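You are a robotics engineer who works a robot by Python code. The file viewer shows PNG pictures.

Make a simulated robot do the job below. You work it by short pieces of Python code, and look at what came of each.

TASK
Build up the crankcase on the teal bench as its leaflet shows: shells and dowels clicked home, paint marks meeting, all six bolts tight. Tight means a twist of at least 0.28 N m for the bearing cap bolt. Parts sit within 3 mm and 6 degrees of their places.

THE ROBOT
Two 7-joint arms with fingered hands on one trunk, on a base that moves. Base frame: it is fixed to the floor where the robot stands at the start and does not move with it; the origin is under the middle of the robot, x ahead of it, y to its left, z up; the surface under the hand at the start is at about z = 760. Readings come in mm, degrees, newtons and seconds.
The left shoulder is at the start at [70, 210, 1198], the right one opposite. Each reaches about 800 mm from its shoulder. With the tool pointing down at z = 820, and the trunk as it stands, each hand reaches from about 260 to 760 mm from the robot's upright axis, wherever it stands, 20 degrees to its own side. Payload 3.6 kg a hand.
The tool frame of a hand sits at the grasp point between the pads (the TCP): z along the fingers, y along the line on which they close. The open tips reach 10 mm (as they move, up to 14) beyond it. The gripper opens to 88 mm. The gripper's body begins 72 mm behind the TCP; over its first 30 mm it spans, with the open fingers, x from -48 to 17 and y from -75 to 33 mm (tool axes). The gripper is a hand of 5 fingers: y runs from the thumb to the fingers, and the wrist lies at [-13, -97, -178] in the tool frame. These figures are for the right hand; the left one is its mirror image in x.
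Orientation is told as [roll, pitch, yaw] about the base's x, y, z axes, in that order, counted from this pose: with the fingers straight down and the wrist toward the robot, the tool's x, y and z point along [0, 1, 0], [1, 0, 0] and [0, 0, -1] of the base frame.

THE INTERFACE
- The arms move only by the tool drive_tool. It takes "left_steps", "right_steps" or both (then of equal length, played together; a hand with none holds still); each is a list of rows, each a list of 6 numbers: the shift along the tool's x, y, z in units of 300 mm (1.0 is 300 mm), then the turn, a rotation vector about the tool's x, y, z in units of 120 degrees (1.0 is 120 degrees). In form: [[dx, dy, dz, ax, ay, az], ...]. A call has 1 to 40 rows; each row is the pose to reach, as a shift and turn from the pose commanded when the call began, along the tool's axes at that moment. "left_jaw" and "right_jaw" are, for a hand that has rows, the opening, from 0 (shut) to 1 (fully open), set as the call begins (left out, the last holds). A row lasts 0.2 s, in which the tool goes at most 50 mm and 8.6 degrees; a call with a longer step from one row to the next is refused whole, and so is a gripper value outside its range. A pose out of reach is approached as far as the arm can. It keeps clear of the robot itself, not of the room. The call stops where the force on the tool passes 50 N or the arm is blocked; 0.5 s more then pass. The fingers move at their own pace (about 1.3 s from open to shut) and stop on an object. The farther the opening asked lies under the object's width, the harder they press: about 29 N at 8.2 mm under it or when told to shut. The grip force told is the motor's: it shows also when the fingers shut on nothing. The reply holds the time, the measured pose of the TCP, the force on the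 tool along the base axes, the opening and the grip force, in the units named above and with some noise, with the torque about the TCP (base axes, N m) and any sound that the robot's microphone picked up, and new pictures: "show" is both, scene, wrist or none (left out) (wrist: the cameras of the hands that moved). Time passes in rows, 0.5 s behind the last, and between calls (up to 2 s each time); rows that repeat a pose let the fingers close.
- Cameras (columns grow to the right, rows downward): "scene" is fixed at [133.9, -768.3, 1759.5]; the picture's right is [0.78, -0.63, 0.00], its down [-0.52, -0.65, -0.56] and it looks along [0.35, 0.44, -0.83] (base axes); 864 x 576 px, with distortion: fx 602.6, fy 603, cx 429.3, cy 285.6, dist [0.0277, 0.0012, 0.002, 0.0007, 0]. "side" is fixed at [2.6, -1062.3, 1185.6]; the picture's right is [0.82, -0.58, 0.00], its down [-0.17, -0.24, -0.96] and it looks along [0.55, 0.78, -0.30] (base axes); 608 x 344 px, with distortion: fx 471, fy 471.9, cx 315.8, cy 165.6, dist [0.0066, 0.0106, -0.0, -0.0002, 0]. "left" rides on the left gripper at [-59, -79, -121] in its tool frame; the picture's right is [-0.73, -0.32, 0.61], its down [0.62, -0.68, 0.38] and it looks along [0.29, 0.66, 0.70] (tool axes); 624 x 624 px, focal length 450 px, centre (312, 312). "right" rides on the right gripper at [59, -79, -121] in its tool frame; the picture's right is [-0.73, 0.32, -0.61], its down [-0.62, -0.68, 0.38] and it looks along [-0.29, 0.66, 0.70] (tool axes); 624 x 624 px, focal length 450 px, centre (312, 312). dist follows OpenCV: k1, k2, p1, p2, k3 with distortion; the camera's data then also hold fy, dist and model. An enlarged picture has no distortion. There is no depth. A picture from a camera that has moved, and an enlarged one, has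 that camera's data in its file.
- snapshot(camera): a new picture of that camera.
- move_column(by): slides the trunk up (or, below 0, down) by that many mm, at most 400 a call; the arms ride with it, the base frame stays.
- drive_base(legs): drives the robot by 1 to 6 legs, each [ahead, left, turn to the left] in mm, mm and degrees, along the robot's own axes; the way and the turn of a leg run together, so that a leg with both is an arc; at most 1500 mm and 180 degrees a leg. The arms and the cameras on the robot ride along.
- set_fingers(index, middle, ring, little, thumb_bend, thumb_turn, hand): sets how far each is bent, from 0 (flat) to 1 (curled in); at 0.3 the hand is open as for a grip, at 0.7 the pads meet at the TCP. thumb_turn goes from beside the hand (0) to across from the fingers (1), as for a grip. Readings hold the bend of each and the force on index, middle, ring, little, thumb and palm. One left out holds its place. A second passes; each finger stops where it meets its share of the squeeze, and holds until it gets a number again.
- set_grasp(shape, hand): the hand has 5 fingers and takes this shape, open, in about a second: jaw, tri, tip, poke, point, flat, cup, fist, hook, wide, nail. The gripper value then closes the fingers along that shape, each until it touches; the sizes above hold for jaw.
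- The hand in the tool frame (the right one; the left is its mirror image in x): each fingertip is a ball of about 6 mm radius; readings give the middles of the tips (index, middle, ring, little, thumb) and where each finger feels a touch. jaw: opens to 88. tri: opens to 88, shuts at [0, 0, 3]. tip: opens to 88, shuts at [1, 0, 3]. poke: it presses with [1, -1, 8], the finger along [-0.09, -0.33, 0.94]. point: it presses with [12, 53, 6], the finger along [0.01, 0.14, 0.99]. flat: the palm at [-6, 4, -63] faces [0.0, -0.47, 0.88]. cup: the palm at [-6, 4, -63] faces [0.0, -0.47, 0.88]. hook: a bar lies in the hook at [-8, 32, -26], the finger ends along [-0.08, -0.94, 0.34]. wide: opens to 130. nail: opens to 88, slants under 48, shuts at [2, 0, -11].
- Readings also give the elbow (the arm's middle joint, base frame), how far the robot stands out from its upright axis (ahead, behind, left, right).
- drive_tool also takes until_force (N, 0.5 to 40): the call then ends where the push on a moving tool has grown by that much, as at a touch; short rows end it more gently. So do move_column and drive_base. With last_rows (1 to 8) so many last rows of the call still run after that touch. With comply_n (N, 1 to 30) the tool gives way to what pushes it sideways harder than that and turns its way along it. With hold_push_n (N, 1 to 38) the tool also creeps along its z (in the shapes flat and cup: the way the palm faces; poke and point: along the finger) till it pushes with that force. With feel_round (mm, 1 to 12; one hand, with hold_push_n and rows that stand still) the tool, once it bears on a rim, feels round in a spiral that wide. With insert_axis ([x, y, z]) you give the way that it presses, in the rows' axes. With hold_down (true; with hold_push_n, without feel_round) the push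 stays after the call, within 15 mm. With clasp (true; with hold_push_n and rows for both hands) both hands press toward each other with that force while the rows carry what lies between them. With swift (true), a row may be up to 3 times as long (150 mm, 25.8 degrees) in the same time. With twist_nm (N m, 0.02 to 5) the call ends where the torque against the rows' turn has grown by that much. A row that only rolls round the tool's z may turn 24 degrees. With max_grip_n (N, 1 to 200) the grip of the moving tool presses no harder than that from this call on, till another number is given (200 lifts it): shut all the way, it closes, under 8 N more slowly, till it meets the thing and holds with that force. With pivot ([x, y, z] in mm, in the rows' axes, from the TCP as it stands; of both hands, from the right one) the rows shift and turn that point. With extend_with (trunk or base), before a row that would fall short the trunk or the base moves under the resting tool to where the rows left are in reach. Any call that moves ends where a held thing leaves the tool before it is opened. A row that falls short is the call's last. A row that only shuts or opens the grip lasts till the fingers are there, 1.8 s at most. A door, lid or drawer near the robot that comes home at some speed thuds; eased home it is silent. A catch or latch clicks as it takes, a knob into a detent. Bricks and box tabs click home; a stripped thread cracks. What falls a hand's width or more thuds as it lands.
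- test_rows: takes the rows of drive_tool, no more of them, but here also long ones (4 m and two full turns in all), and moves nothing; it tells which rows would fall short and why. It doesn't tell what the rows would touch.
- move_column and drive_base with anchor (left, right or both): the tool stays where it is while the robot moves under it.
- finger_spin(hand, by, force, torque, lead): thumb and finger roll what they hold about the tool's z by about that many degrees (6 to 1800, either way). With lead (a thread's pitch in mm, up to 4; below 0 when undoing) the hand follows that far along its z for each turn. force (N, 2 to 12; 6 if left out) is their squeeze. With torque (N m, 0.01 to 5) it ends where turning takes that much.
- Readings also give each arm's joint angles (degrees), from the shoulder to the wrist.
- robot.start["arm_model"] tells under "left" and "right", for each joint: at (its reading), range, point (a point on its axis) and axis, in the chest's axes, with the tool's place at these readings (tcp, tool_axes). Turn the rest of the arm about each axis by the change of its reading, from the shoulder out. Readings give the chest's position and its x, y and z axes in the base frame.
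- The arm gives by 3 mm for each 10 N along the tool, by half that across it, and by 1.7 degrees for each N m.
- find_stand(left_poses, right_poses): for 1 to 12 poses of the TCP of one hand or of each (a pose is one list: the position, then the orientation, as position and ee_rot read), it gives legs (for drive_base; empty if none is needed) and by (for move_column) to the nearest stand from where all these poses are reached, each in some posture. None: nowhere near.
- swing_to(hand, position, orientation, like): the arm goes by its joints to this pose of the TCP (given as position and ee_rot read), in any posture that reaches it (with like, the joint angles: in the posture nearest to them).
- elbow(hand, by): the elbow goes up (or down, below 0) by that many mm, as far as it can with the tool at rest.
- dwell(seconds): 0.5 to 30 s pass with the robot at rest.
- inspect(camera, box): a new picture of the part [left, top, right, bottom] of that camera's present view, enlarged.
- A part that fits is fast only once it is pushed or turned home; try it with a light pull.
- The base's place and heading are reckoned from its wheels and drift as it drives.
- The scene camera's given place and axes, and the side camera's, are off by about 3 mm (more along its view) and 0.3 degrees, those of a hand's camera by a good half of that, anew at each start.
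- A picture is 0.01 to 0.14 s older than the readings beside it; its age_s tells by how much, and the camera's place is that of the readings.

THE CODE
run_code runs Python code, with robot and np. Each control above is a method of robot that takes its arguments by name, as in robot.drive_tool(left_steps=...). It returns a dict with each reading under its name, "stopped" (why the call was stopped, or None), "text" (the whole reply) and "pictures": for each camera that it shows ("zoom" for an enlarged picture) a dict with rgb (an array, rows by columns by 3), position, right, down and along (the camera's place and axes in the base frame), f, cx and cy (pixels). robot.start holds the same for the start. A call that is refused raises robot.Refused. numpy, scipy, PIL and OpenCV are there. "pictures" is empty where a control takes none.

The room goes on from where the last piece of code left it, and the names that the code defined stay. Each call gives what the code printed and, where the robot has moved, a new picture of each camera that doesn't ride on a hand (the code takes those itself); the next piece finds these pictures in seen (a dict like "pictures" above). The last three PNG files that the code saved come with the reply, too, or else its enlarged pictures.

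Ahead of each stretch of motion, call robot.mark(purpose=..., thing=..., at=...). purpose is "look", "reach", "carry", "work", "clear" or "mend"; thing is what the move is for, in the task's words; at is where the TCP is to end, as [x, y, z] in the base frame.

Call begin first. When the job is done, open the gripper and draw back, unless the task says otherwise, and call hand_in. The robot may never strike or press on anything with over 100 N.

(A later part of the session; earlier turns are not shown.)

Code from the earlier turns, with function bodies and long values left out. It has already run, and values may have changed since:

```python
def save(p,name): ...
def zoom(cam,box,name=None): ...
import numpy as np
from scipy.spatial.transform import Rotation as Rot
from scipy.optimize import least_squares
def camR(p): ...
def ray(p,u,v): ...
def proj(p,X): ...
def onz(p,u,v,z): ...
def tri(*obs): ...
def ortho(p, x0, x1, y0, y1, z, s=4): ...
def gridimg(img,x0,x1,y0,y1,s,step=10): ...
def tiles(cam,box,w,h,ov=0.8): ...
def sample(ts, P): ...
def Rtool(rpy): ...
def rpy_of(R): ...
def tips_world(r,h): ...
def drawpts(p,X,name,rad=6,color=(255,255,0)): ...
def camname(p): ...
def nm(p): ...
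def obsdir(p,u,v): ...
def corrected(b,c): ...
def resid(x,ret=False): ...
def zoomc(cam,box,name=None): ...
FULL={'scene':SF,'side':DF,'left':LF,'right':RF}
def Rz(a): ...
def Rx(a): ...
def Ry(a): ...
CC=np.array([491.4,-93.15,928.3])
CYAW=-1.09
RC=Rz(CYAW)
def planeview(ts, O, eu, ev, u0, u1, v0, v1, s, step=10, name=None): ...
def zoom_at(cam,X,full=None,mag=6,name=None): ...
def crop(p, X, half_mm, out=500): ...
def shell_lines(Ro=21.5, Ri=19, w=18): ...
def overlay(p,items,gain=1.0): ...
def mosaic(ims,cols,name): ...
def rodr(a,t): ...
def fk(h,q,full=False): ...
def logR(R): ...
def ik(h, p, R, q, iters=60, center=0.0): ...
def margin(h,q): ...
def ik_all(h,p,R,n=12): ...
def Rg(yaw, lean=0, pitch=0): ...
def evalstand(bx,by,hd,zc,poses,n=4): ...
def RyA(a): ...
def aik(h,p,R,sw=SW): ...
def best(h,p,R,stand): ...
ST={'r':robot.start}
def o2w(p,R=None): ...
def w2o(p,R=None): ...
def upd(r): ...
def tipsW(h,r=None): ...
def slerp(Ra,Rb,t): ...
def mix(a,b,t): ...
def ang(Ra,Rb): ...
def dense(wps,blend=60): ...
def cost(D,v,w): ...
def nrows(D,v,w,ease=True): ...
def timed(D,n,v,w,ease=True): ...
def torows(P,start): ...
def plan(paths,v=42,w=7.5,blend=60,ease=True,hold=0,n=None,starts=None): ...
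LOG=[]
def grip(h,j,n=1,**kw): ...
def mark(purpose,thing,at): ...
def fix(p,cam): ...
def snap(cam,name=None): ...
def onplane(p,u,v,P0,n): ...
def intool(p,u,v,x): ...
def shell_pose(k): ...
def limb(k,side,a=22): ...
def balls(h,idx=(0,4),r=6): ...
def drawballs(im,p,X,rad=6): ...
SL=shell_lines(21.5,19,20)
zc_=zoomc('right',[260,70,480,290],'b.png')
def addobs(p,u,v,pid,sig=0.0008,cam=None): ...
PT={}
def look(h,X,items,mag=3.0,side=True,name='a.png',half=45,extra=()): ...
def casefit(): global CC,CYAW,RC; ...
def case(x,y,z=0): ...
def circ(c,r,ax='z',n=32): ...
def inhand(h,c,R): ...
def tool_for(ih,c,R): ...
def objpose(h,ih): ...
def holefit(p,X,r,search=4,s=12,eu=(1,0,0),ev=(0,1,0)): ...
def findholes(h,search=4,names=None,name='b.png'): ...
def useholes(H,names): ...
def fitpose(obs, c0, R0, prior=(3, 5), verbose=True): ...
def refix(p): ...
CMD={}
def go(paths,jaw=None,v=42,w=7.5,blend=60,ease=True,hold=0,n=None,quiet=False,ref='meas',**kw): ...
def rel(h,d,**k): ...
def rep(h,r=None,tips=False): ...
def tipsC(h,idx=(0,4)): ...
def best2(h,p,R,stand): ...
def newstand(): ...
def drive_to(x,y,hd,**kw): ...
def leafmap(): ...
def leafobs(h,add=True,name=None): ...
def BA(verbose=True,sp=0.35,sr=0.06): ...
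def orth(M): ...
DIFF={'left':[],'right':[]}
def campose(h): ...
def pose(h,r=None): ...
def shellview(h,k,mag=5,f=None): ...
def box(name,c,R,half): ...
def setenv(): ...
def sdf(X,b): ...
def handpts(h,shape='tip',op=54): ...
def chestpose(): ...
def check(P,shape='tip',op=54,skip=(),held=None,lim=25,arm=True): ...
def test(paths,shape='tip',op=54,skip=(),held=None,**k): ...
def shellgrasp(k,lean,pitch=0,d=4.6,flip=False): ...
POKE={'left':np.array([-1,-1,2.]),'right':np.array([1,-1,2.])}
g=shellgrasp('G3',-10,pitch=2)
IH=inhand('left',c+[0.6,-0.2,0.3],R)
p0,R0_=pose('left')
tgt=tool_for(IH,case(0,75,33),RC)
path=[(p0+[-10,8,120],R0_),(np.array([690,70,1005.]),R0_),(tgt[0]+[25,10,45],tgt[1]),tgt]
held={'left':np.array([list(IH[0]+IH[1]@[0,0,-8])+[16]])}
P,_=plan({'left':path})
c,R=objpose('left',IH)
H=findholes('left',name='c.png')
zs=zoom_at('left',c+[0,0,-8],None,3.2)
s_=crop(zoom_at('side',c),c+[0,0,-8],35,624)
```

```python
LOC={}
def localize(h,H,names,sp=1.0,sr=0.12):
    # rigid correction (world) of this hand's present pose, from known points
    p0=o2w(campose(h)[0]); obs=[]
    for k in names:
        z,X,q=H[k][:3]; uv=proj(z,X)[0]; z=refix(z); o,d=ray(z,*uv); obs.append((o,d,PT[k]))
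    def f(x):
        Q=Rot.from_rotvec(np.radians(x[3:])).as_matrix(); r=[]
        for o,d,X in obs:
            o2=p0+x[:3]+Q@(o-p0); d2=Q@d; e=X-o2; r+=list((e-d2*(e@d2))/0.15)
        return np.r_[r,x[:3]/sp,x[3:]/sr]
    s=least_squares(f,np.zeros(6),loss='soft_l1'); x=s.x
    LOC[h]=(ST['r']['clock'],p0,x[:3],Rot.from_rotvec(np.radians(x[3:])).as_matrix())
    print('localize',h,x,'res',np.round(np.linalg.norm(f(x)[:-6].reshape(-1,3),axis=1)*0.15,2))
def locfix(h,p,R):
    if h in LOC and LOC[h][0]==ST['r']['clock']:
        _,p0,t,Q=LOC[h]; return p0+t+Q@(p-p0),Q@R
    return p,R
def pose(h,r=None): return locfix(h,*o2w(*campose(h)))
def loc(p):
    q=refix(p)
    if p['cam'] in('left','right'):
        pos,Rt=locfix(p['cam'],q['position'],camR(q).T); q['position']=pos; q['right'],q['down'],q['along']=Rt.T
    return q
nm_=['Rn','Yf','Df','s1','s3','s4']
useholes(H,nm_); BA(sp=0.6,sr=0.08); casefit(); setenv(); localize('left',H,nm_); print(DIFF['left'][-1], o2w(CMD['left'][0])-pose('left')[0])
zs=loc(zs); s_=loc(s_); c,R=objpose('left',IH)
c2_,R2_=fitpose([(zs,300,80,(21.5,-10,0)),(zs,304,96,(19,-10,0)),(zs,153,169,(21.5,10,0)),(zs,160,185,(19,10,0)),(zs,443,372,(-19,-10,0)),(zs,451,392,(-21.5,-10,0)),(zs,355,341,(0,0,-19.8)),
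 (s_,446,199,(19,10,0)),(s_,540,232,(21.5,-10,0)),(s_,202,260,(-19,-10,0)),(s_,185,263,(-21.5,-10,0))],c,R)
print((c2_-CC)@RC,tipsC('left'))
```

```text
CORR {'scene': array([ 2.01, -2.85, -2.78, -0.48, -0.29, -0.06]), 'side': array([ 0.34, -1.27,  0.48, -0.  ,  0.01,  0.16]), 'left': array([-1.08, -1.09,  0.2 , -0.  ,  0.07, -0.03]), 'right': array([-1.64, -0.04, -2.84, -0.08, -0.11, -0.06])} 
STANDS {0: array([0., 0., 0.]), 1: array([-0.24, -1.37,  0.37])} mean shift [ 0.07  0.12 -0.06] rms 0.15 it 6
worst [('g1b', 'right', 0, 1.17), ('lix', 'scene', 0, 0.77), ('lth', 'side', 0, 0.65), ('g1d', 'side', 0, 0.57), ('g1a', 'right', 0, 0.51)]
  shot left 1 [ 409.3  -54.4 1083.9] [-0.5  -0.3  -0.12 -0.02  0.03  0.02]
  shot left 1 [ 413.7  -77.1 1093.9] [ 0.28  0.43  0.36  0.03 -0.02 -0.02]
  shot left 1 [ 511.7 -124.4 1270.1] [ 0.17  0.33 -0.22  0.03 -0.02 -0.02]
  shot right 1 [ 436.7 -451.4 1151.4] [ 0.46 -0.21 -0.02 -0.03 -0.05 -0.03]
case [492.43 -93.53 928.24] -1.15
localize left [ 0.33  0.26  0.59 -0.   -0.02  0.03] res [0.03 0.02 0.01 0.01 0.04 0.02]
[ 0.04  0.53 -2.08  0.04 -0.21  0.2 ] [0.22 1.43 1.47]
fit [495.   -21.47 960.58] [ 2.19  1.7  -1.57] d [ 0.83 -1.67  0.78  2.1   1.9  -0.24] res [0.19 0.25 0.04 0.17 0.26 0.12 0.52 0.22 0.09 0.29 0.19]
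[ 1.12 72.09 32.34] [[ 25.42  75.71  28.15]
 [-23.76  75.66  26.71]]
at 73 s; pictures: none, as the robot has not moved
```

```python
IH=inhand('left',c2_,R2_)
low=(c2_[2]-tipsW('left')[[0,4],2].min())+8.6
tgt=tool_for(IH,case(0,75.3,low),RC); print(low,tgt[0],rpy_of(tgt[1]))
go({'left':[tgt]},v=8,w=2); print(tipsC('left'),(objpose('left',IH)[0]-CC)@RC)
grip('left',50/88)
c,R=case(0,75,0),RC
V=look('left',c+[0,0,-8],[(SL,c,R)],mag=3,half=40,side=('side',))
```

```text
14.224906437404888 [494.21 -14.34 940.57] [-12.01  -4.22  -0.72]
t=74.7 left p=[494.37 -11.   941.68] rpy=[-11.81  -4.28  -0.59] F=[-1.3  0.1  2.4] T=[ 0.02  0.05 -0.04] w=36.1 g=4.9 ff=[4.5, 0.0, 0.0, 0.0, 6.7, 0.0] q=[114.1, 3.6, -130.5, 137.7, 48.9, -81.1, 166.4] cz=1201.9
   err [0.16 3.34 1.12] 0.24 meas-cmd [ 0.03  1.96 -0.35] 0.45 rows 5
[[ 24.48  82.37  11.75]
 [-24.63  81.74   8.83]] [ 0.1  78.64 15.33]
t=76.4 left p=[494.75 -11.05 942.15] rpy=[-11.85  -4.27  -0.57] F=[ 1.2 -0.6  3.7] T=[ 0.01  0.1  -0.01] w=55.1 g=0.0 ff=[0.0, 0.1, 0.0, 0.0, 3.5, 0.0] q=[114.1, 3.7, -130.5, 137.8, 48.9, -81.1, 166.4] cz=1201.9
  tips [[-0.1, 31.0, 3.7], [7.5, -2.2, -39.8], [21.4, -5.6, -47.2], [30.2, -8.0, -53.2], [-1.1, -34.8, 2.8]] bend [0.46, 0.93, 0.95, 0.97, 0.45, 0.99]
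at 76 s; pictures: scene, side, a.png
```

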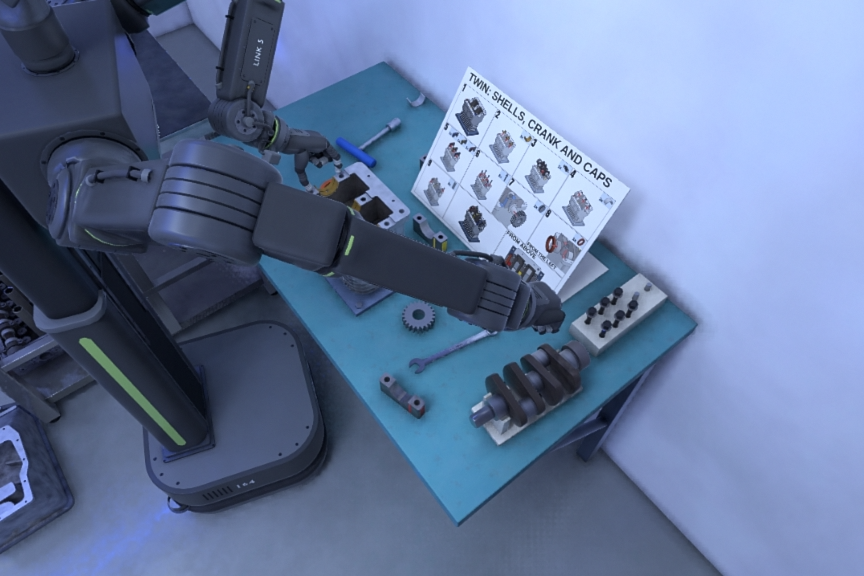

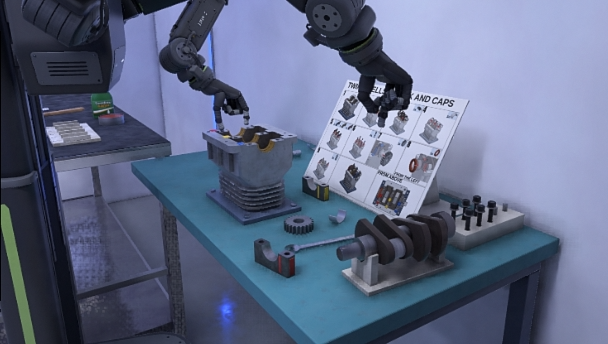

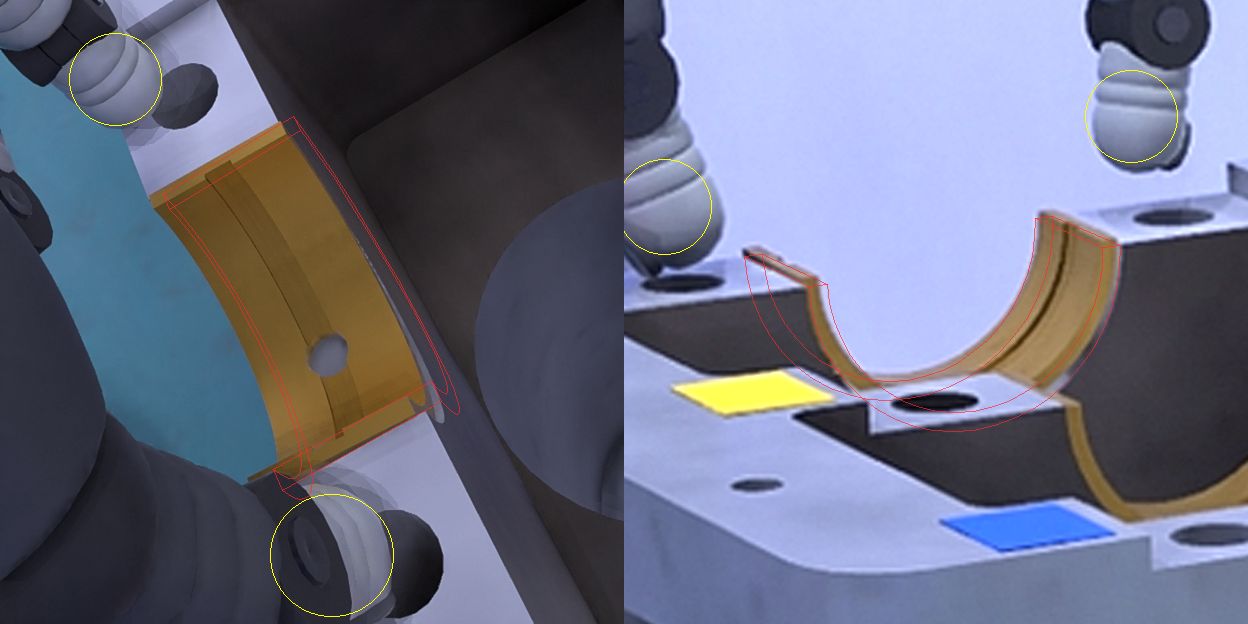

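```python
def measpose(h):
    r=ST['r']; t,R=campose(h); Rr=Rtool(r[h+'_ee_rot']); return (t+np.array(r[h+'_position']))/2,slerp(R,Rr,0.4)
EST={}
def pose(h,r=None):
    if h in LOC and LOC[h][0]==ST['r']['clock']: return locfix(h,*o2w(*campose(h)))
    if h in CMD and np.linalg.norm(ST['r'][h+'_force'])<2.5:
        m=measpose(h)
        if np.linalg.norm(m[0]-CMD[h][0])<3 and ang(m[1],CMD[h][1])<0.8: return o2w(*mix(m,CMD[h],0.35))
    return o2w(*measpose(h))
def go(paths,jaw=None,v=42,w=7.5,blend=60,ease=True,hold=0,n=None,quiet=False,ref='auto',**kw):
    starts={}
    for h in paths:
        if h not in CMD: CMD[h]=measpose(h)
        far=max(np.linalg.norm(np.array(q[0])-pose(h)[0]) for q in paths[h])>60
        starts[h]=o2w(*CMD[h]) if (ref=='cmd' or (ref=='auto' and far)) else pose(h)
    P,rows=plan(paths,v,w,blend,ease,hold,n,starts)
    for h,j in (jaw or {}).items(): kw[h+'_jaw']=float(j)
    r=upd(robot.drive_tool(**rows,**kw)); LOG.append(r['text'])
    for h in paths:
        row=np.array(rows[h+'_steps'][-1]); pc,Rc=CMD[h]
        CMD[h]=(pc+Rc@row[:3]*300,Rc@Rot.from_rotvec(np.radians(row[3:]*120)).as_matrix()); m=measpose(h); dm=m[0]-CMD[h][0]; da=ang(m[1],CMD[h][1])
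        if r.get('stopped') or 'hold_push_n' in kw or 'comply_n' in kw: CMD[h]=m
        elif np.linalg.norm(r[h+'_force'])<2.5 and np.linalg.norm(dm)<4: CMD[h]=mix(CMD[h],m,0.25)
        if not quiet:
            rep(h); p,R=pose(h); print('   err',p-P[h][-1][0],round(ang(R,P[h][-1][1]),2),'meas-cmd',dm,round(da,2),'rows',len(P[h]))
    return r
Rp=Rg(CYAW,-10,-3)
pp=case(0.5,77.5,15)-Rp@POKE['left']; pq=case(0.5,75.5,-17)-Rp@POKE['left']
mark('work','lower shell',pq)
go({'left':[(pp,Rp)]},ease=False,n=1)
upd(robot.set_grasp(shape='poke',hand='left'))
go({'left':[(pq,Rp)]},v=5,ease=False,until_force=12); print(tipsC('left',[0]))
V=look('left',c+[0,0,-8],[(SL,c,R)],mag=3,half=40,side=('side',))
```

```text
t=77.1 left p=[495.21 -15.63 943.9 ] rpy=[-10.21  -2.79  -0.33] F=[-0.7 -0.5  0.3] T=[0.02 0.   0.04] w=53.6 g=0.0 ff=[0.0, 0.0, 0.0, 0.0, 0.1, 0.0] q=[114.7, 3.8, -129.1, 136.3, 52.6, -79.7, 163.5] cz=1201.8
   err [-0.19 -0.9  -1.18] 0.38 meas-cmd [-0.08  0.31 -1.29] 0.32 rows 1
t=80.9 left p=[495.22 -16.   918.92] rpy=[-10.16  -2.99  -0.78] F=[-1.8  0.2  2.9] T=[ 0.   -0.02 -0.02] w=0.0 g=0.0 ff=[3.3, 0.0, 0.1, 0.1, 0.0, 0.0] q=[110.7, 1.8, -132.5, 133.9, 48.2, -79.7, 165.4] cz=1204.2
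   >> heard: snap
   >> stopped in row 7 (left hand): the force on the tool changed by as much as was asked; the commanded pose now lies on the row's line, as far along as the tool got
   err [-0.14  0.73  5.83] 0.21 meas-cmd [-0.08  0.91  5.34] 0.21 rows 7
[[  1.46  75.47 -11.38]]
at 81 s; pictures: scene, side, a.png
```

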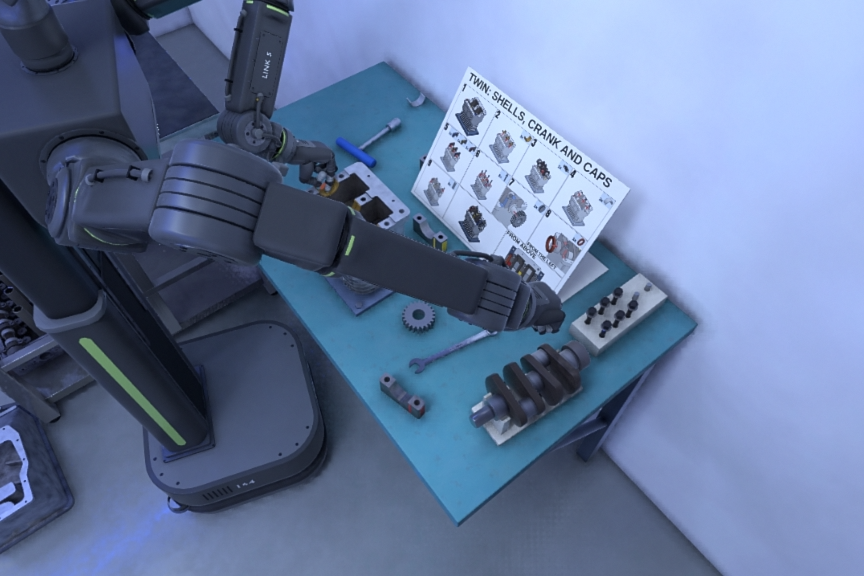

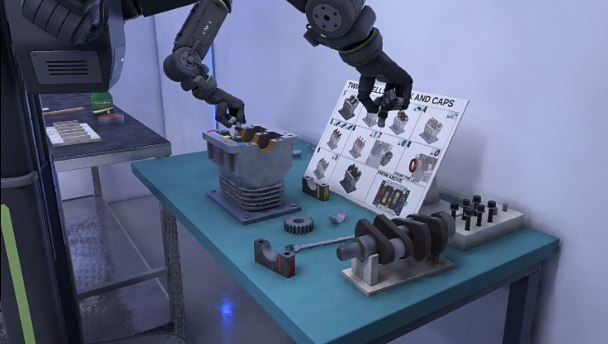

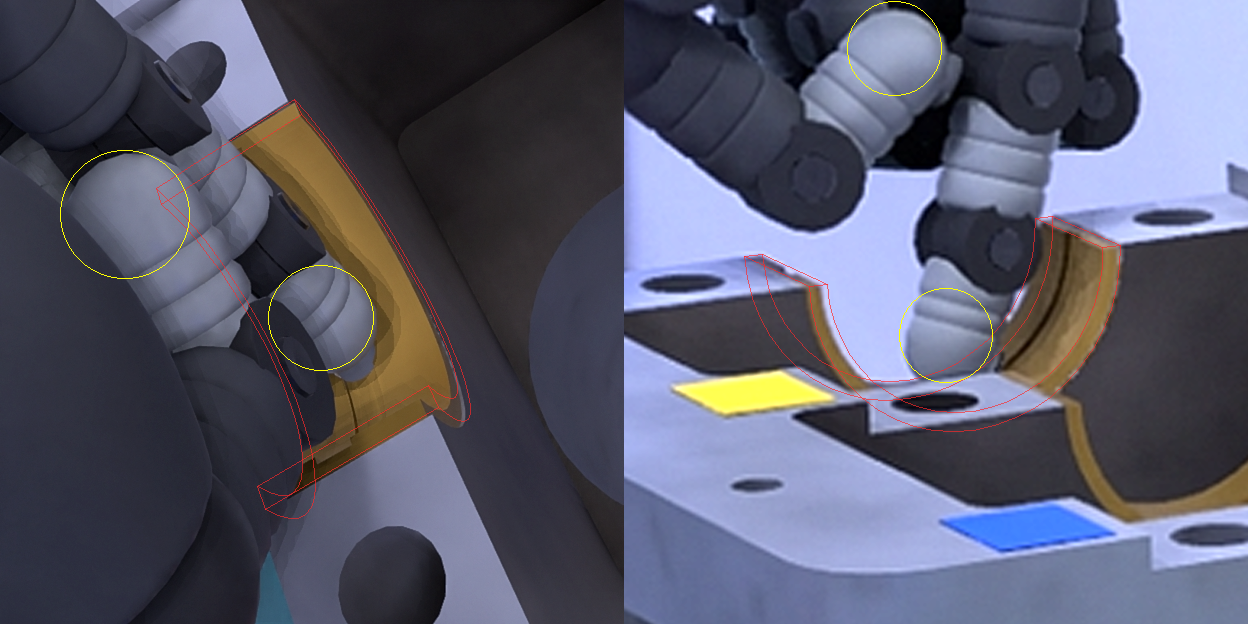

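```python
def crankR(yaw): return Rz(yaw-90)
KC=np.array([429.8,-523.4,825.3])+125.5*np.array([np.cos(np.radians(-5)),np.sin(np.radians(-5)),0]); KR=crankR(-5)
zc_=refix(zc_)
planeview([zc_],KC+KR@[0,-63.5,0],KR[:,0],KR[:,2],-60,60,-45,50,7,10,'b.png')
def web(sx,y,h=36,xc=-34):
    a0=np.arctan2(h,xc); t=np.linspace(a0,2*np.pi-a0,14); A=np.c_[50*np.cos(t),50*np.sin(t)]
    t=np.radians(np.linspace(-76,76,12)); B=np.c_[28+22*np.cos(t),22*np.sin(t)]; Q=np.vstack([A,B,A[:1]])
    return np.c_[sx*Q[:,0],np.full(len(Q),y),Q[:,1]]
def cranklines(h=36,xc=-34):
    L=[circ([0,-125.5,0],11.2,'y'),circ([0,-89,0],12,'y'),circ([0,-89,0],19,'y'),circ([0,87,0],26,'y'),circ([0,108,0],25.5,'y')]
    for y in(-63.5,-49.5,-25.5,-11.5): L.append(web(1,y,h,xc))
    for y in(63.5,49.5,25.5,11.5): L.append(web(-1,y,h,xc))
    return L
KL=cranklines()
k1=zoom_at('scene',KC,None,5); k2=zoom_at('side',KC,None,4); k3=zoom_at('right',KC,None,1.9)
mosaic([overlay(k,[(KL,KC,KR)],1.6) for k in(k1,k3,k2)],2,'a.png')
```

```text
at 81 s; pictures: b.png, a.png
```

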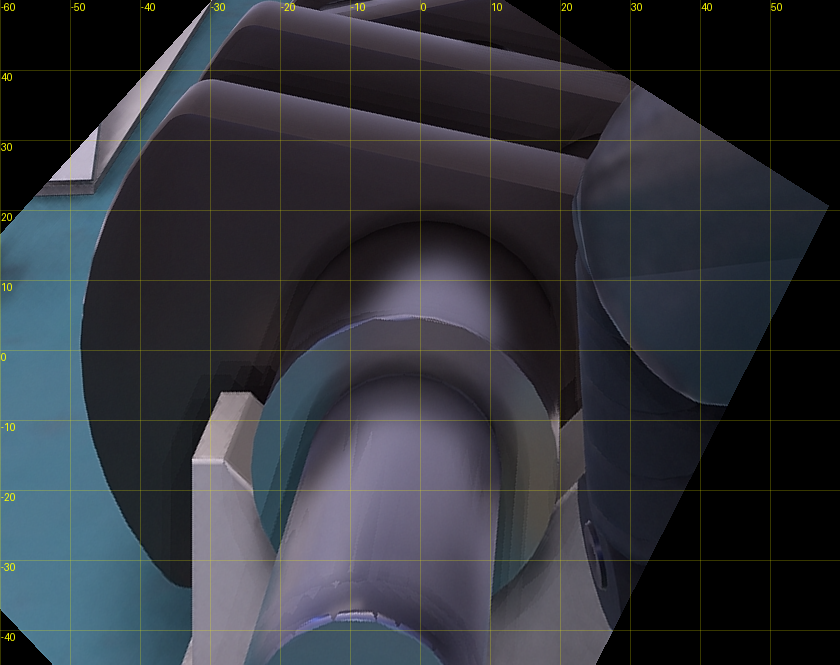

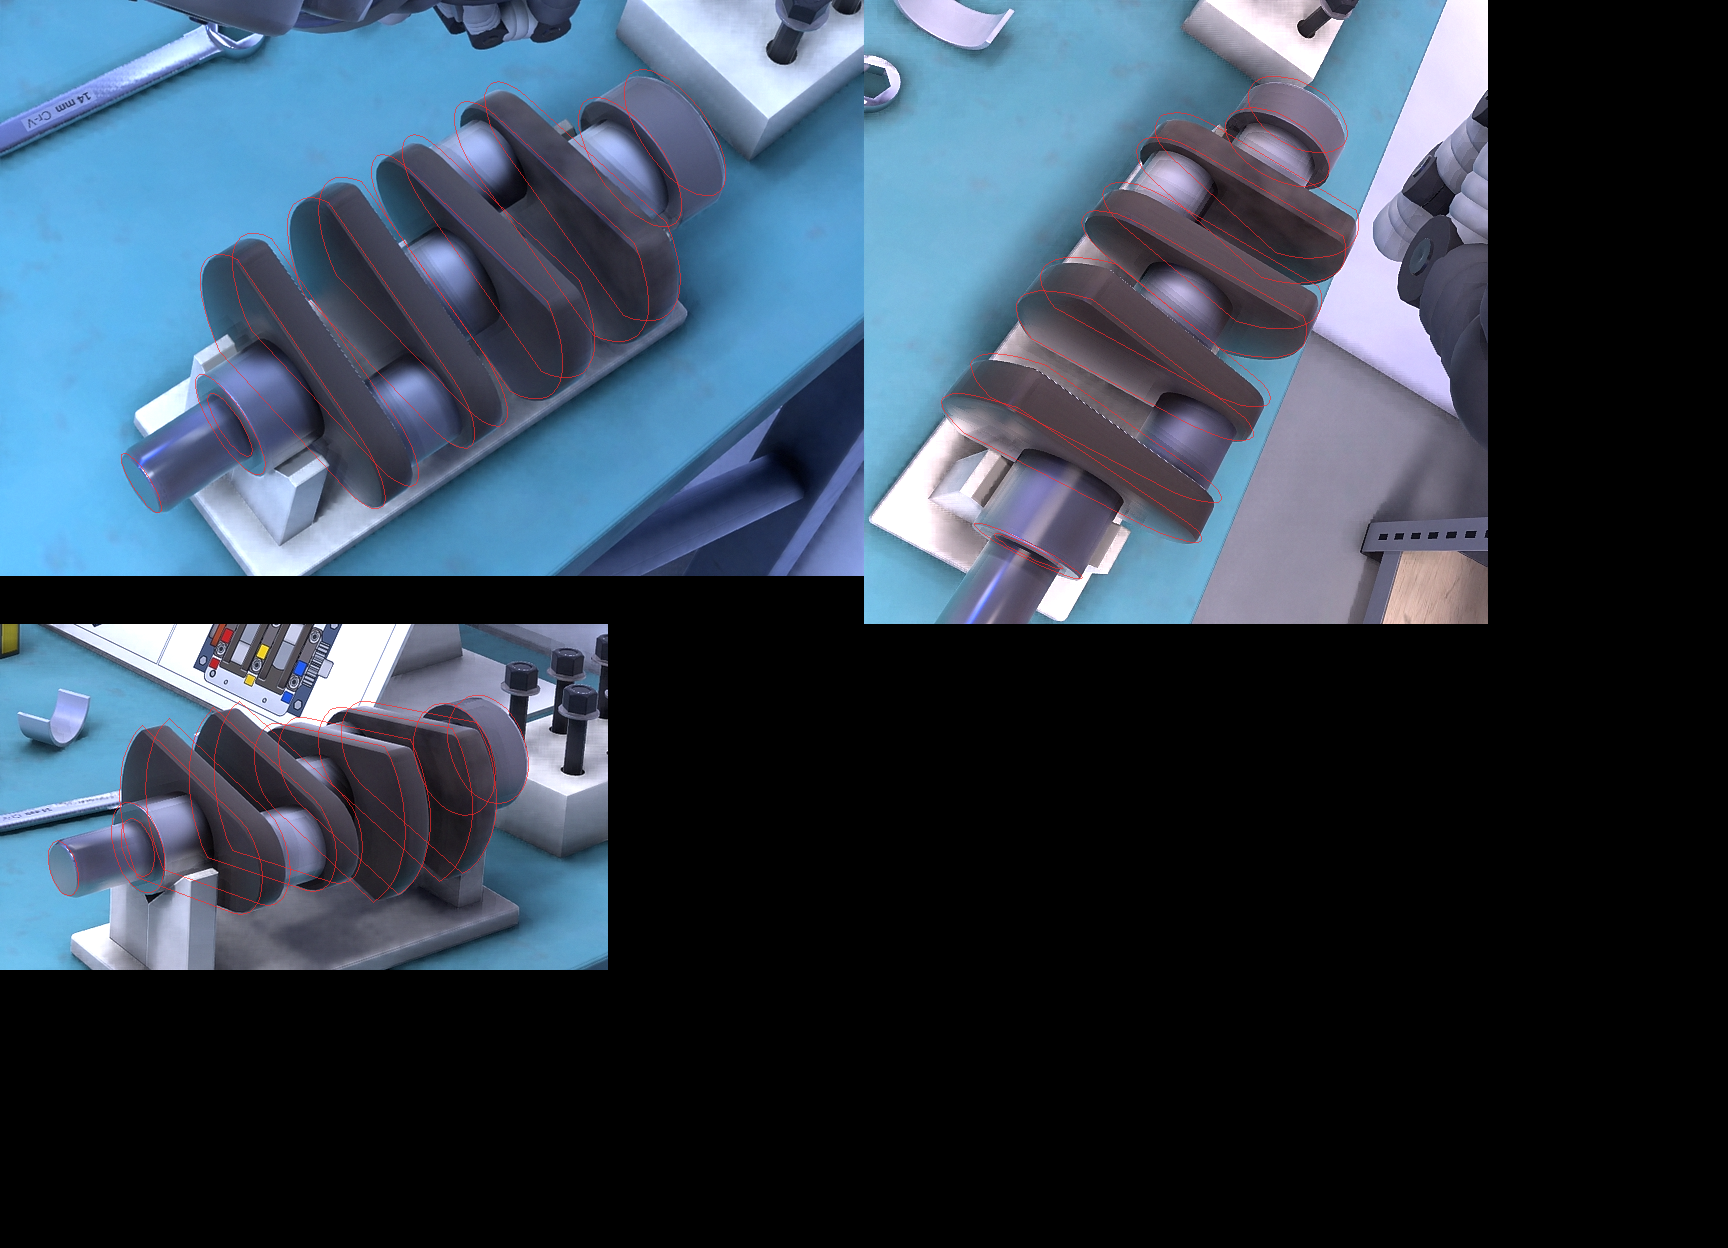

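```python
def web(sx,y,h=34,xc=-34.5):
    a0=np.arctan2(h,xc); t=np.linspace(a0,2*np.pi-a0,14); A=np.c_[49*np.cos(t),49*np.sin(t)]
    t=np.radians(np.linspace(-78,78,12)); B=np.c_[28+20.7*np.cos(t),20.7*np.sin(t)]; Q=np.vstack([A,B,A[:1]])
    return np.c_[sx*Q[:,0],np.full(len(Q),y),Q[:,1]]
KL=cranklines(34,-34.5); KC=KC+[0.3,0,0]
Rk=Rg(-5); gk=(KC+KR@[-3,0,14]-Rk@np.array([0,-0.4,3]),Rk); print(gk[0])
IHK=(Rk.T@(KC-gk[0]),Rk.T@KR)
put=tool_for(IHK,case(0,0,0),RC); print(put[0],rpy_of(put[1]))
full=[(gk[0]+[0,0,80],Rk),gk,(gk[0]+[0,0,120],Rk),(np.array([510,-320,1030.]),Rg(45)),(put[0]+[0,0,80],put[1]),put]
P=test({'right':full},shape='jaw',op=58,skip=('crank','stand'),blend=[30,0.1,50,80,30])
pc,Rc=chestpose()
for nme,(p,R) in(('grasp',gk),('put',put)):
    Q,mg,El,d=aik('right',Rc.T@(p-pc),Rc.T@R); print(nme,d)
    for b in range(4):
        for i in range(0,90,3):
            if mg[b,i]>8: print('  ',b,i*4,Q[b,i].round(),round(mg[b,i]),(pc+Rc@El[i]).round())
```

```text
[ 555.78 -531.38  842.3 ]
[489.44 -93.07 945.24] [ 0.    0.   88.85]
24 rows: ['right hand would fall short: row 5, 6, 7, 24 (row 5: joint 1 at its end (1 is at the shoulder); short by 39.0 mm and 0.0 degrees; another posture of the arm reaches the last pose; with extend_with the robot looks for a place from which the rows are in reach)']
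right hand clearance {'flange': (2.5, 23, (0, -35, 3)), 'body': (16.5, 23, (0, -35, 3))} 
   arm (min,max over elbow, row) {} 
   margins [33, 35, 40, 43, 48, 49, 45, 41, 38, 36, 35, 33, 31, 29, 27, 29, 27, 29, 29, 28, 28, 29, 30, 31]
grasp 551.4767269463958
   0 0 [ 36.  25.  17.  58.  33. -72. -44.] 9 [ 263. -318.  998.]
   0 12 [ 35.  30.   8.  58.  42. -69. -39.] 12 [ 245. -335. 1004.]
   0 24 [ 35.  36.  -3.  58.  51. -65. -35.] 16 [ 230. -352. 1015.]
   0 36 [ 36.  41. -14.  58.  60. -60. -31.] 21 [ 218. -368. 1030.]
   0 48 [ 38.  47. -27.  58.  68. -54. -28.] 27 [ 210. -383. 1048.]
   0 60 [ 43.  51. -41.  58.  77. -49. -25.] 32 [ 206. -396. 1069.]
   0 72 [ 50.  55. -57.  58.  87. -43. -24.] 38 [ 205. -406. 1091.]
   0 84 [ 60.  57. -76.  58.  98. -37. -25.] 44 [ 209. -414. 1115.]
   0 96 [ 70.  58. -95.  58. 110. -31. -27.] 50 [ 218. -418. 1138.]
   0 108 [  81.   56. -114.   58.  126.  -26.  -33.] 33 [ 229. -418. 1160.]
   0 120 [  89.   53. -132.   58.  146.  -22.  -44.] 15 [ 244. -415. 1180.]
   0 216 [  92.   12.  138.   58.  -74.  -51. -104.] 9 [ 385. -308. 1189.]
   0 228 [  87.    8.  128.   58.  -65.  -56. -102.] 19 [ 393. -293. 1171.]
   0 240 [ 83.   5. 118.  58. -57. -61. -98.] 20 [ 398. -280. 1150.]
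   0 252 [ 77.   3. 108.  58. -48. -66. -94.] 15 [ 398. -270. 1128.]
   0 264 [ 72.   2.  98.  58. -39. -70. -90.] 11 [ 394. -263. 1104.]
   1 0 [  36.   25.   17.   58. -147.   72.  136.] 9 [ 263. -318.  998.]
   1 12 [  35.   30.    8.   58. -138.   69.  141.] 12 [ 245. -335. 1004.]
   1 24 [  35.   36.   -3.   58. -129.   65.  145.] 16 [ 230. -352. 1015.]
   1 36 [  36.   41.  -14.   58. -120.   60.  149.] 21 [ 218. -368. 1030.]
   1 48 [  38.   47.  -27.   58. -112.   54.  152.] 20 [ 210. -383. 1048.]
   1 60 [  43.   51.  -41.   58. -103.   49.  155.] 17 [ 206. -396. 1069.]
   1 72 [ 50.  55. -57.  58. -93.  43. 156.] 16 [ 205. -406. 1091.]
   1 84 [ 60.  57. -76.  58. -82.  37. 155.] 17 [ 209. -414. 1115.]
   1 96 [ 70.  58. -95.  58. -70.  31. 153.] 19 [ 218. -418. 1138.]
   1 108 [  81.   56. -114.   58.  -54.   26.  147.] 25 [ 229. -418. 1160.]
   1 120 [  89.   53. -132.   58.  -34.   22.  136.] 15 [ 244. -415. 1180.]
   1 216 [ 92.  12. 138.  58. 106.  51.  76.] 9 [ 385. -308. 1189.]
   1 228 [ 87.   8. 128.  58. 115.  56.  78.] 19 [ 393. -293. 1171.]
   1 240 [ 83.   5. 118.  58. 123.  61.  82.] 20 [ 398. -280. 1150.]
   1 252 [ 77.   3. 108.  58. 132.  66.  86.] 15 [ 398. -270. 1128.]
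   1 264 [ 72.   2.  98.  58. 141.  70.  90.] 11 [ 394. -263. 1104.]
put 379.0325114291134
   0 84 [ 70.  44. -81. 113. 101. -64. -47.] 17 [ 283. -387. 1125.]
   0 96 [ 84.  44. -97. 113. 109. -54. -50.] 27 [ 293. -391. 1173.]
   0 108 [  96.   42. -113.  113.  119.  -45.  -56.] 31 [ 304. -385. 1220.]
   0 120 [ 107.   37. -127.  113.  132.  -37.  -65.] 20 [ 317. -370. 1264.]
   0 132 [ 116.   30. -139.  113.  150.  -30.  -79.] 8 [ 330. -345. 1304.]
   1 84 [ 70.  44. -81. 113. -79.  64. 133.] 17 [ 283. -387. 1125.]
   1 96 [ 84.  44. -97. 113. -71.  54. 130.] 27 [ 293. -391. 1173.]
   1 108 [  96.   42. -113.  113.  -61.   45.  124.] 31 [ 304. -385. 1220.]
   1 120 [ 107.   37. -127.  113.  -48.   37.  115.] 20 [ 317. -370. 1264.]
   1 132 [ 116.   30. -139.  113.  -30.   30.  101.] 8 [ 330. -345. 1304.]
at 81 s; pictures: scene, side
```

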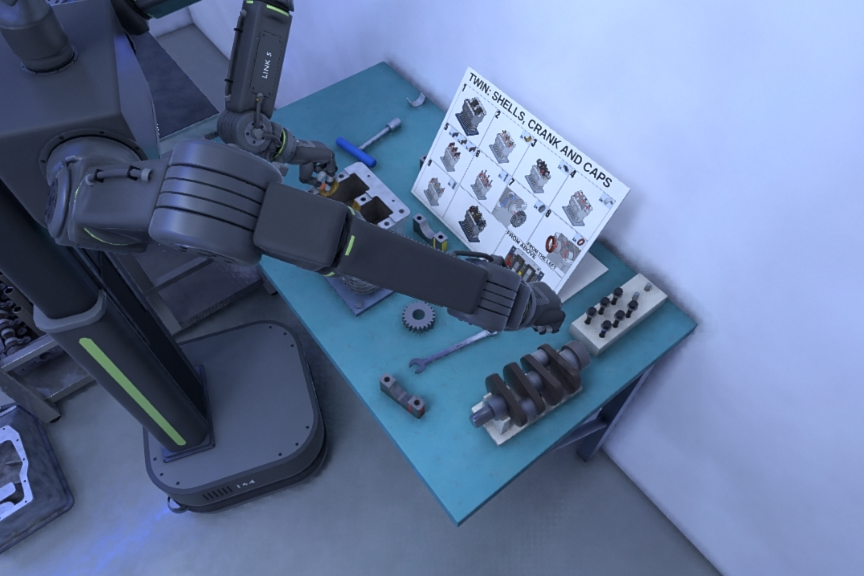

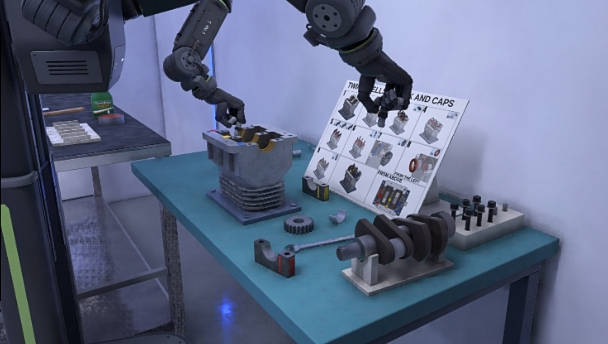

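```python
def sols(h,p,R,minm=5):
    pc,Rc=chestpose(); r=aik(h,Rc.T@(np.array(p)-pc),Rc.T@R)
    if r is None: return []
    Q,mg,El,d=r; return [(Q[b,i],mg[b,i],pc+Rc@El[i]) for b in range(4) for i in range(Q.shape[1]) if mg[b,i]>minm]
def nearsol(h,p,R,like,minm=5):
    S=sols(h,p,R,minm); return min(S,key=lambda s:np.abs(s[0]-like).sum())
def swingcheck(h,q1,shape='jaw',op=88,skip=()):
    q0=np.array(ST['r'][h+'_joint angles']); pc,Rc=chestpose(); rows=[]
    for t in np.linspace(0,1,15):
        p,R,P,X=fk(h,q0+(q1-q0)*t,True); rows.append((pc+Rc@p,Rc@R))
    print(np.array([r[0] for r in rows[::2]]).round()); check({h:rows},shape,op,skip,arm=False,lim=80)
pre=gk[0]+[0,0,100]
q1,m,el=nearsol('right',pre,Rk,np.array([70,58,-90,75,110,-35,-27])); print(q1,m,el)
swingcheck('right',q1,'poke')
q2,m,el=nearsol('right',pre,Rk,np.array([80,56,-110,75,-60,35,150])); print(q2,m,el)
swingcheck('right',q2,'poke')
```

```text
[ 80.91  64.75 -92.35  68.7   99.85 -42.65 -15.91] 38.34928829056676 [ 191.21 -430.05 1177.55]
[[ 514. -515. 1033.]
 [ 455. -633. 1099.]
 [ 373. -714. 1106.]
 [ 318. -747. 1054.]
 [ 321. -734.  977.]
 [ 381. -684.  919.]
 [ 470. -612.  906.]
 [ 555. -532.  944.]]
right hand clearance {'crank': (43.5, 12, (1, 0, 3))} 
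   arm (min,max over elbow, row) {} 
   margins []
[  95.57   63.14 -115.55   68.7   -68.02   36.01  161.1 ] 10.898575195105764 [ 199.36 -429.61 1206.65]
[[ 514. -515. 1033.]
 [ 414. -610. 1071.]
 [ 330. -650. 1046.]
 [ 300. -647.  982.]
 [ 330. -616.  918.]
 [ 400. -575.  883.]
 [ 481. -542.  891.]
 [ 555. -532.  944.]]
right hand clearance {'crank': (6.8, 11, (1, 0, 3)), 'stand': (70.7, 11, (1, 0, 3))} 
   arm (min,max over elbow, row) {} 
   margins []
at 81 s; pictures: none, as the robot has not moved
```

```python
fr=snap('right','a.png')
print(onz(refix(FULL['right']),305,530,0),onz(fr,272,553,0))
for uv in((430,545),(420,520),(530,510)): print(ray(FULL['right'],*uv))
for uv in((395,565),(620,545)): print(ray(fr,*uv))
# alternatives for the swing's end: nearer postures
q0=np.array(ST['r']['right_joint angles']); pc,Rc=chestpose()
for dz in(100,140):
  pre=gk[0]+[0,0,dz]
  for q,m,el in sols('right',pre,Rk,10)[::3]:
    T=np.array([pc+Rc@fk('right',q0+(q-q0)*t)[0] for t in np.linspace(0,1,15)]); L=T[0]+(T[-1]-T[0])*np.linspace(0,1,15)[:,None]
    print(dz,q.round(),round(m),'dev',np.linalg.norm(T-L,axis=1).max().round(),'minz',T[:,2].min().round(),'miny',T[:,1].min().round())
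```

```text
[  717.71 -1181.32     0.  ] [  703.24 -1147.21     0.  ]
(array([ 270.23, -378.27, 1237.01]), array([ 0.34, -0.69, -0.64]))
(array([ 270.23, -378.27, 1237.01]), array([ 0.37, -0.67, -0.65]))
(array([ 270.23, -378.27, 1237.01]), array([ 0.43, -0.77, -0.48]))
(array([ 437.66, -447.22, 1152.39]), array([ 0.23, -0.69, -0.69]))
(array([ 437.66, -447.22, 1152.39]), array([ 0.33, -0.87, -0.36]))
100 [ 41.  49. -18.  69.  63. -69. -21.] 12 dev 290.0 minz 934.0 miny -755.0
100 [ 46.  55. -31.  69.  71. -63. -18.] 18 dev 290.0 minz 933.0 miny -752.0
100 [ 54.  60. -48.  69.  80. -56. -16.] 25 dev 296.0 minz 929.0 miny -751.0
100 [ 66.  64. -69.  69.  89. -50. -15.] 31 dev 306.0 minz 920.0 miny -750.0
100 [ 81.  65. -92.  69. 100. -43. -16.] 38 dev 316.0 minz 906.0 miny -747.0
100 [  96.   63. -116.   69.  112.  -36.  -19.] 31 dev 325.0 minz 880.0 miny -741.0
100 [ 107.   59. -135.   69.  127.  -30.  -25.] 12 dev 327.0 minz 852.0 miny -731.0
100 [ 103.    6.  129.   69.  -77.  -58. -100.] 18 dev 813.0 minz 891.0 miny -772.0
100 [ 98.   3. 119.  69. -69. -65. -98.] 16 dev 762.0 minz 905.0 miny -796.0
100 [  41.   49.  -18.   69. -117.   69.  159.] 12 dev 161.0 minz 934.0 miny -600.0
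100 [  96.   63. -116.   69.  -68.   36.  161.] 11 dev 263.0 minz 882.0 miny -653.0
100 [ 107.   59. -135.   69.  -53.   30.  155.] 12 dev 275.0 minz 856.0 miny -657.0
100 [103.   6. 129.  69. 103.  58.  80.] 18 dev 847.0 minz 883.0 miny -667.0
100 [ 98.   3. 119.  69. 111.  65.  82.] 16 dev 811.0 minz 893.0 miny -681.0
140 [ 49.  55. -28.  71.  70. -69. -16.] 12 dev 288.0 minz 967.0 miny -752.0
140 [ 56.  61. -45.  71.  79. -62. -14.] 19 dev 293.0 minz 962.0 miny -751.0
140 [ 68.  65. -65.  71.  88. -55. -13.] 26 dev 303.0 minz 954.0 miny -751.0
140 [ 84.  66. -90.  71.  98. -48. -14.] 33 dev 314.0 minz 936.0 miny -749.0
140 [ 100.   65. -114.   71.  109.  -41.  -16.] 33 dev 324.0 minz 910.0 miny -744.0
140 [ 112.   61. -135.   71.  123.  -35.  -21.] 12 dev 326.0 minz 878.0 miny -734.0
140 [110.   6. 130.  71. -84. -58. -97.] 17 dev 817.0 minz 909.0 miny -762.0
140 [104.   2. 120.  71. -75. -65. -96.] 16 dev 767.0 minz 930.0 miny -784.0
140 [ 109.   62. -128.   71.  -62.   37.  161.] 11 dev 263.0 minz 893.0 miny -649.0
140 [111.   8. 133.  71.  93.  56.  82.] 14 dev 855.0 minz 896.0 miny -652.0
140 [106.   4. 123.  71. 102.  63.  83.] 18 dev 819.0 minz 915.0 miny -667.0
140 [100.   0. 114.  71. 111.  70.  86.] 11 dev 783.0 minz 930.0 miny -680.0
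140 [-54. 135.   8.  71.  -3.  25. 126.] 12 dev 4.0 minz 984.0 miny -532.0
at 81 s; pictures: a.png
```

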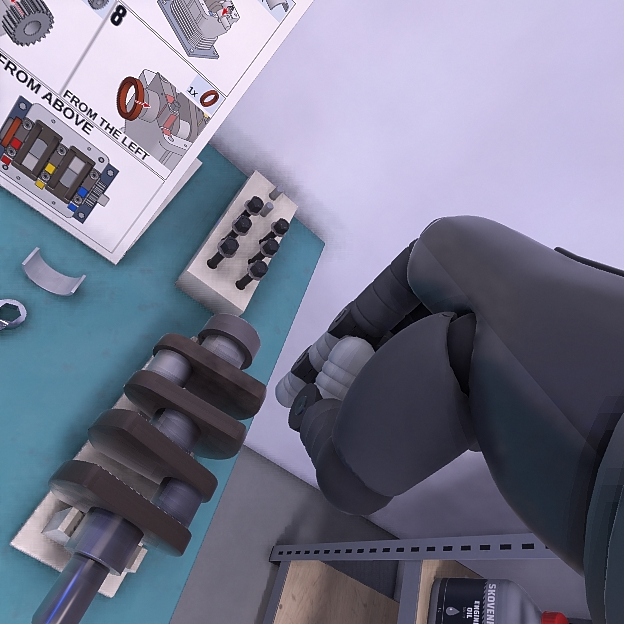

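```python
p0,R0_=pose('left')
park=(np.array([850,215,880.]),Rg(-7,25))
path=[(p0+[5,12,75],R0_),(np.array([680,140,990.]),Rg(-5,5)),park]
P,_=plan({'left':path}); check(P,'poke',skip=('flange','body'))
mark('clear','lower shell',park[0])
go({'left':path})
pre=gk[0]+[0,0,90]
q1,m,el=nearsol('right',pre,Rk,np.array([60,60,-60,69,85,-52,-16])); print(q1)
mark('reach','crankshaft',gk[0])
upd(robot.set_grasp(shape='jaw',hand='right'))
def swing(h,p,R,like=None):
    po,Ro=w2o(p,R); kw={} if like is None else {'like':[float(a) for a in like]}
    r=upd(robot.swing_to(hand=h,position=[float(a) for a in po],orientation=[float(a) for a in rpy_of(Ro)],**kw)); LOG.append(r['text']); CMD[h]=(po,Ro); rep(h); print('   err',o2w(measpose(h)[0])-p)
try: swing('right',pre,Rk,q1)
except robot.Refused as e: print('refused',e)
```

```text
left hand clearance {} 
   arm (min,max over elbow, row) {} 
   margins [8, 5, 3, 5, 7, 10, 11, 12, 14, 15, 17, 19, 21, 22]
t=84.9 left p=[851.37 214.81 880.32] rpy=[25.13  0.01 -6.96] F=[-0.6 -0.1 -0.3] T=[ 0.   -0.01  0.02] w=0.0 g=0.1 ff=[0.0, 0.0, 0.1, 0.1, 0.0, 0.0] q=[91.8, 39.7, -124.1, 77.4, 47.8, -59.0, 67.3] cz=1205.5
   err [ 1.37 -0.19  0.32] 0.14 meas-cmd [ 1.86 -0.27  0.43] 0.19 rows 14
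[ 59.72  62.21 -60.58  67.6   86.48 -50.79 -16.51]
t=89.9 right p=[ 555.57 -532.22  932.08] rpy=[ 0.03 -0.01 -4.91] F=[-0.3  0.   0.5] T=[-0.03  0.04 -0.04] w=87.9 g=0.1 ff=[0.0, 0.0, 0.0, 0.0, 0.1, 0.1] q=[57.8, 62.1, -57.4, 68.4, 85.0, -51.7, -16.2] cz=1205.4
   err [-0.33 -1.29 -0.33]
at 90 s; pictures: scene, side
```

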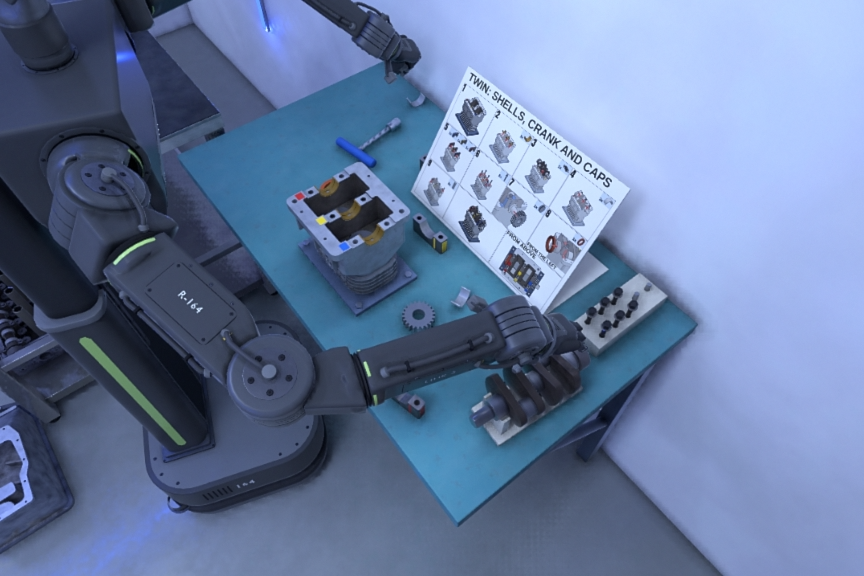

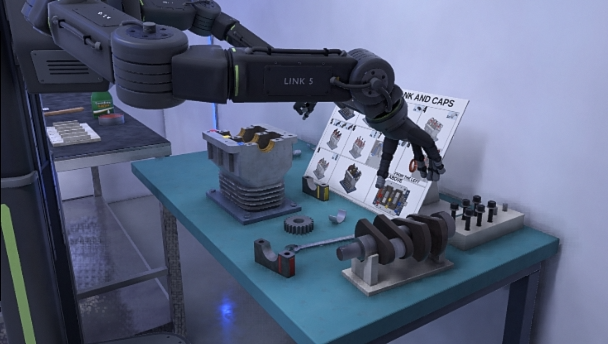

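```python
k3=zoom_at('right',KC+[10,0,10],None,1.6)
ck=[zoom_at('scene',case(0,y,-8)) for y in (-75,0,75)]
mosaic([overlay(k3,[(KL,KC,KR)],1.5),crop(ck[1],case(0,0,-8),110,624)['rgb']],2,'a.png')
full=[gk,(gk[0]+[0,0,120],Rk),(np.array([510,-320,1030.]),Rg(45)),(put[0]+[0,0,80],put[1]),put]
P=test({'right':full},shape='jaw',op=58,skip=('crank','stand'),blend=[0.1,50,80,30])
```

```text
21 rows: ['every row is in reach']
right hand clearance {'flange': (2.5, 20, (0, -35, 3)), 'body': (16.5, 20, (0, -35, 3))} 
   arm (min,max over elbow, row) {} 
   margins [42, 47, 49, 47, 42, 39, 37, 35, 34, 32, 30, 28, 28, 27, 29, 29, 28, 28, 29, 30, 30]
at 90 s; pictures: scene, side, a.png
```

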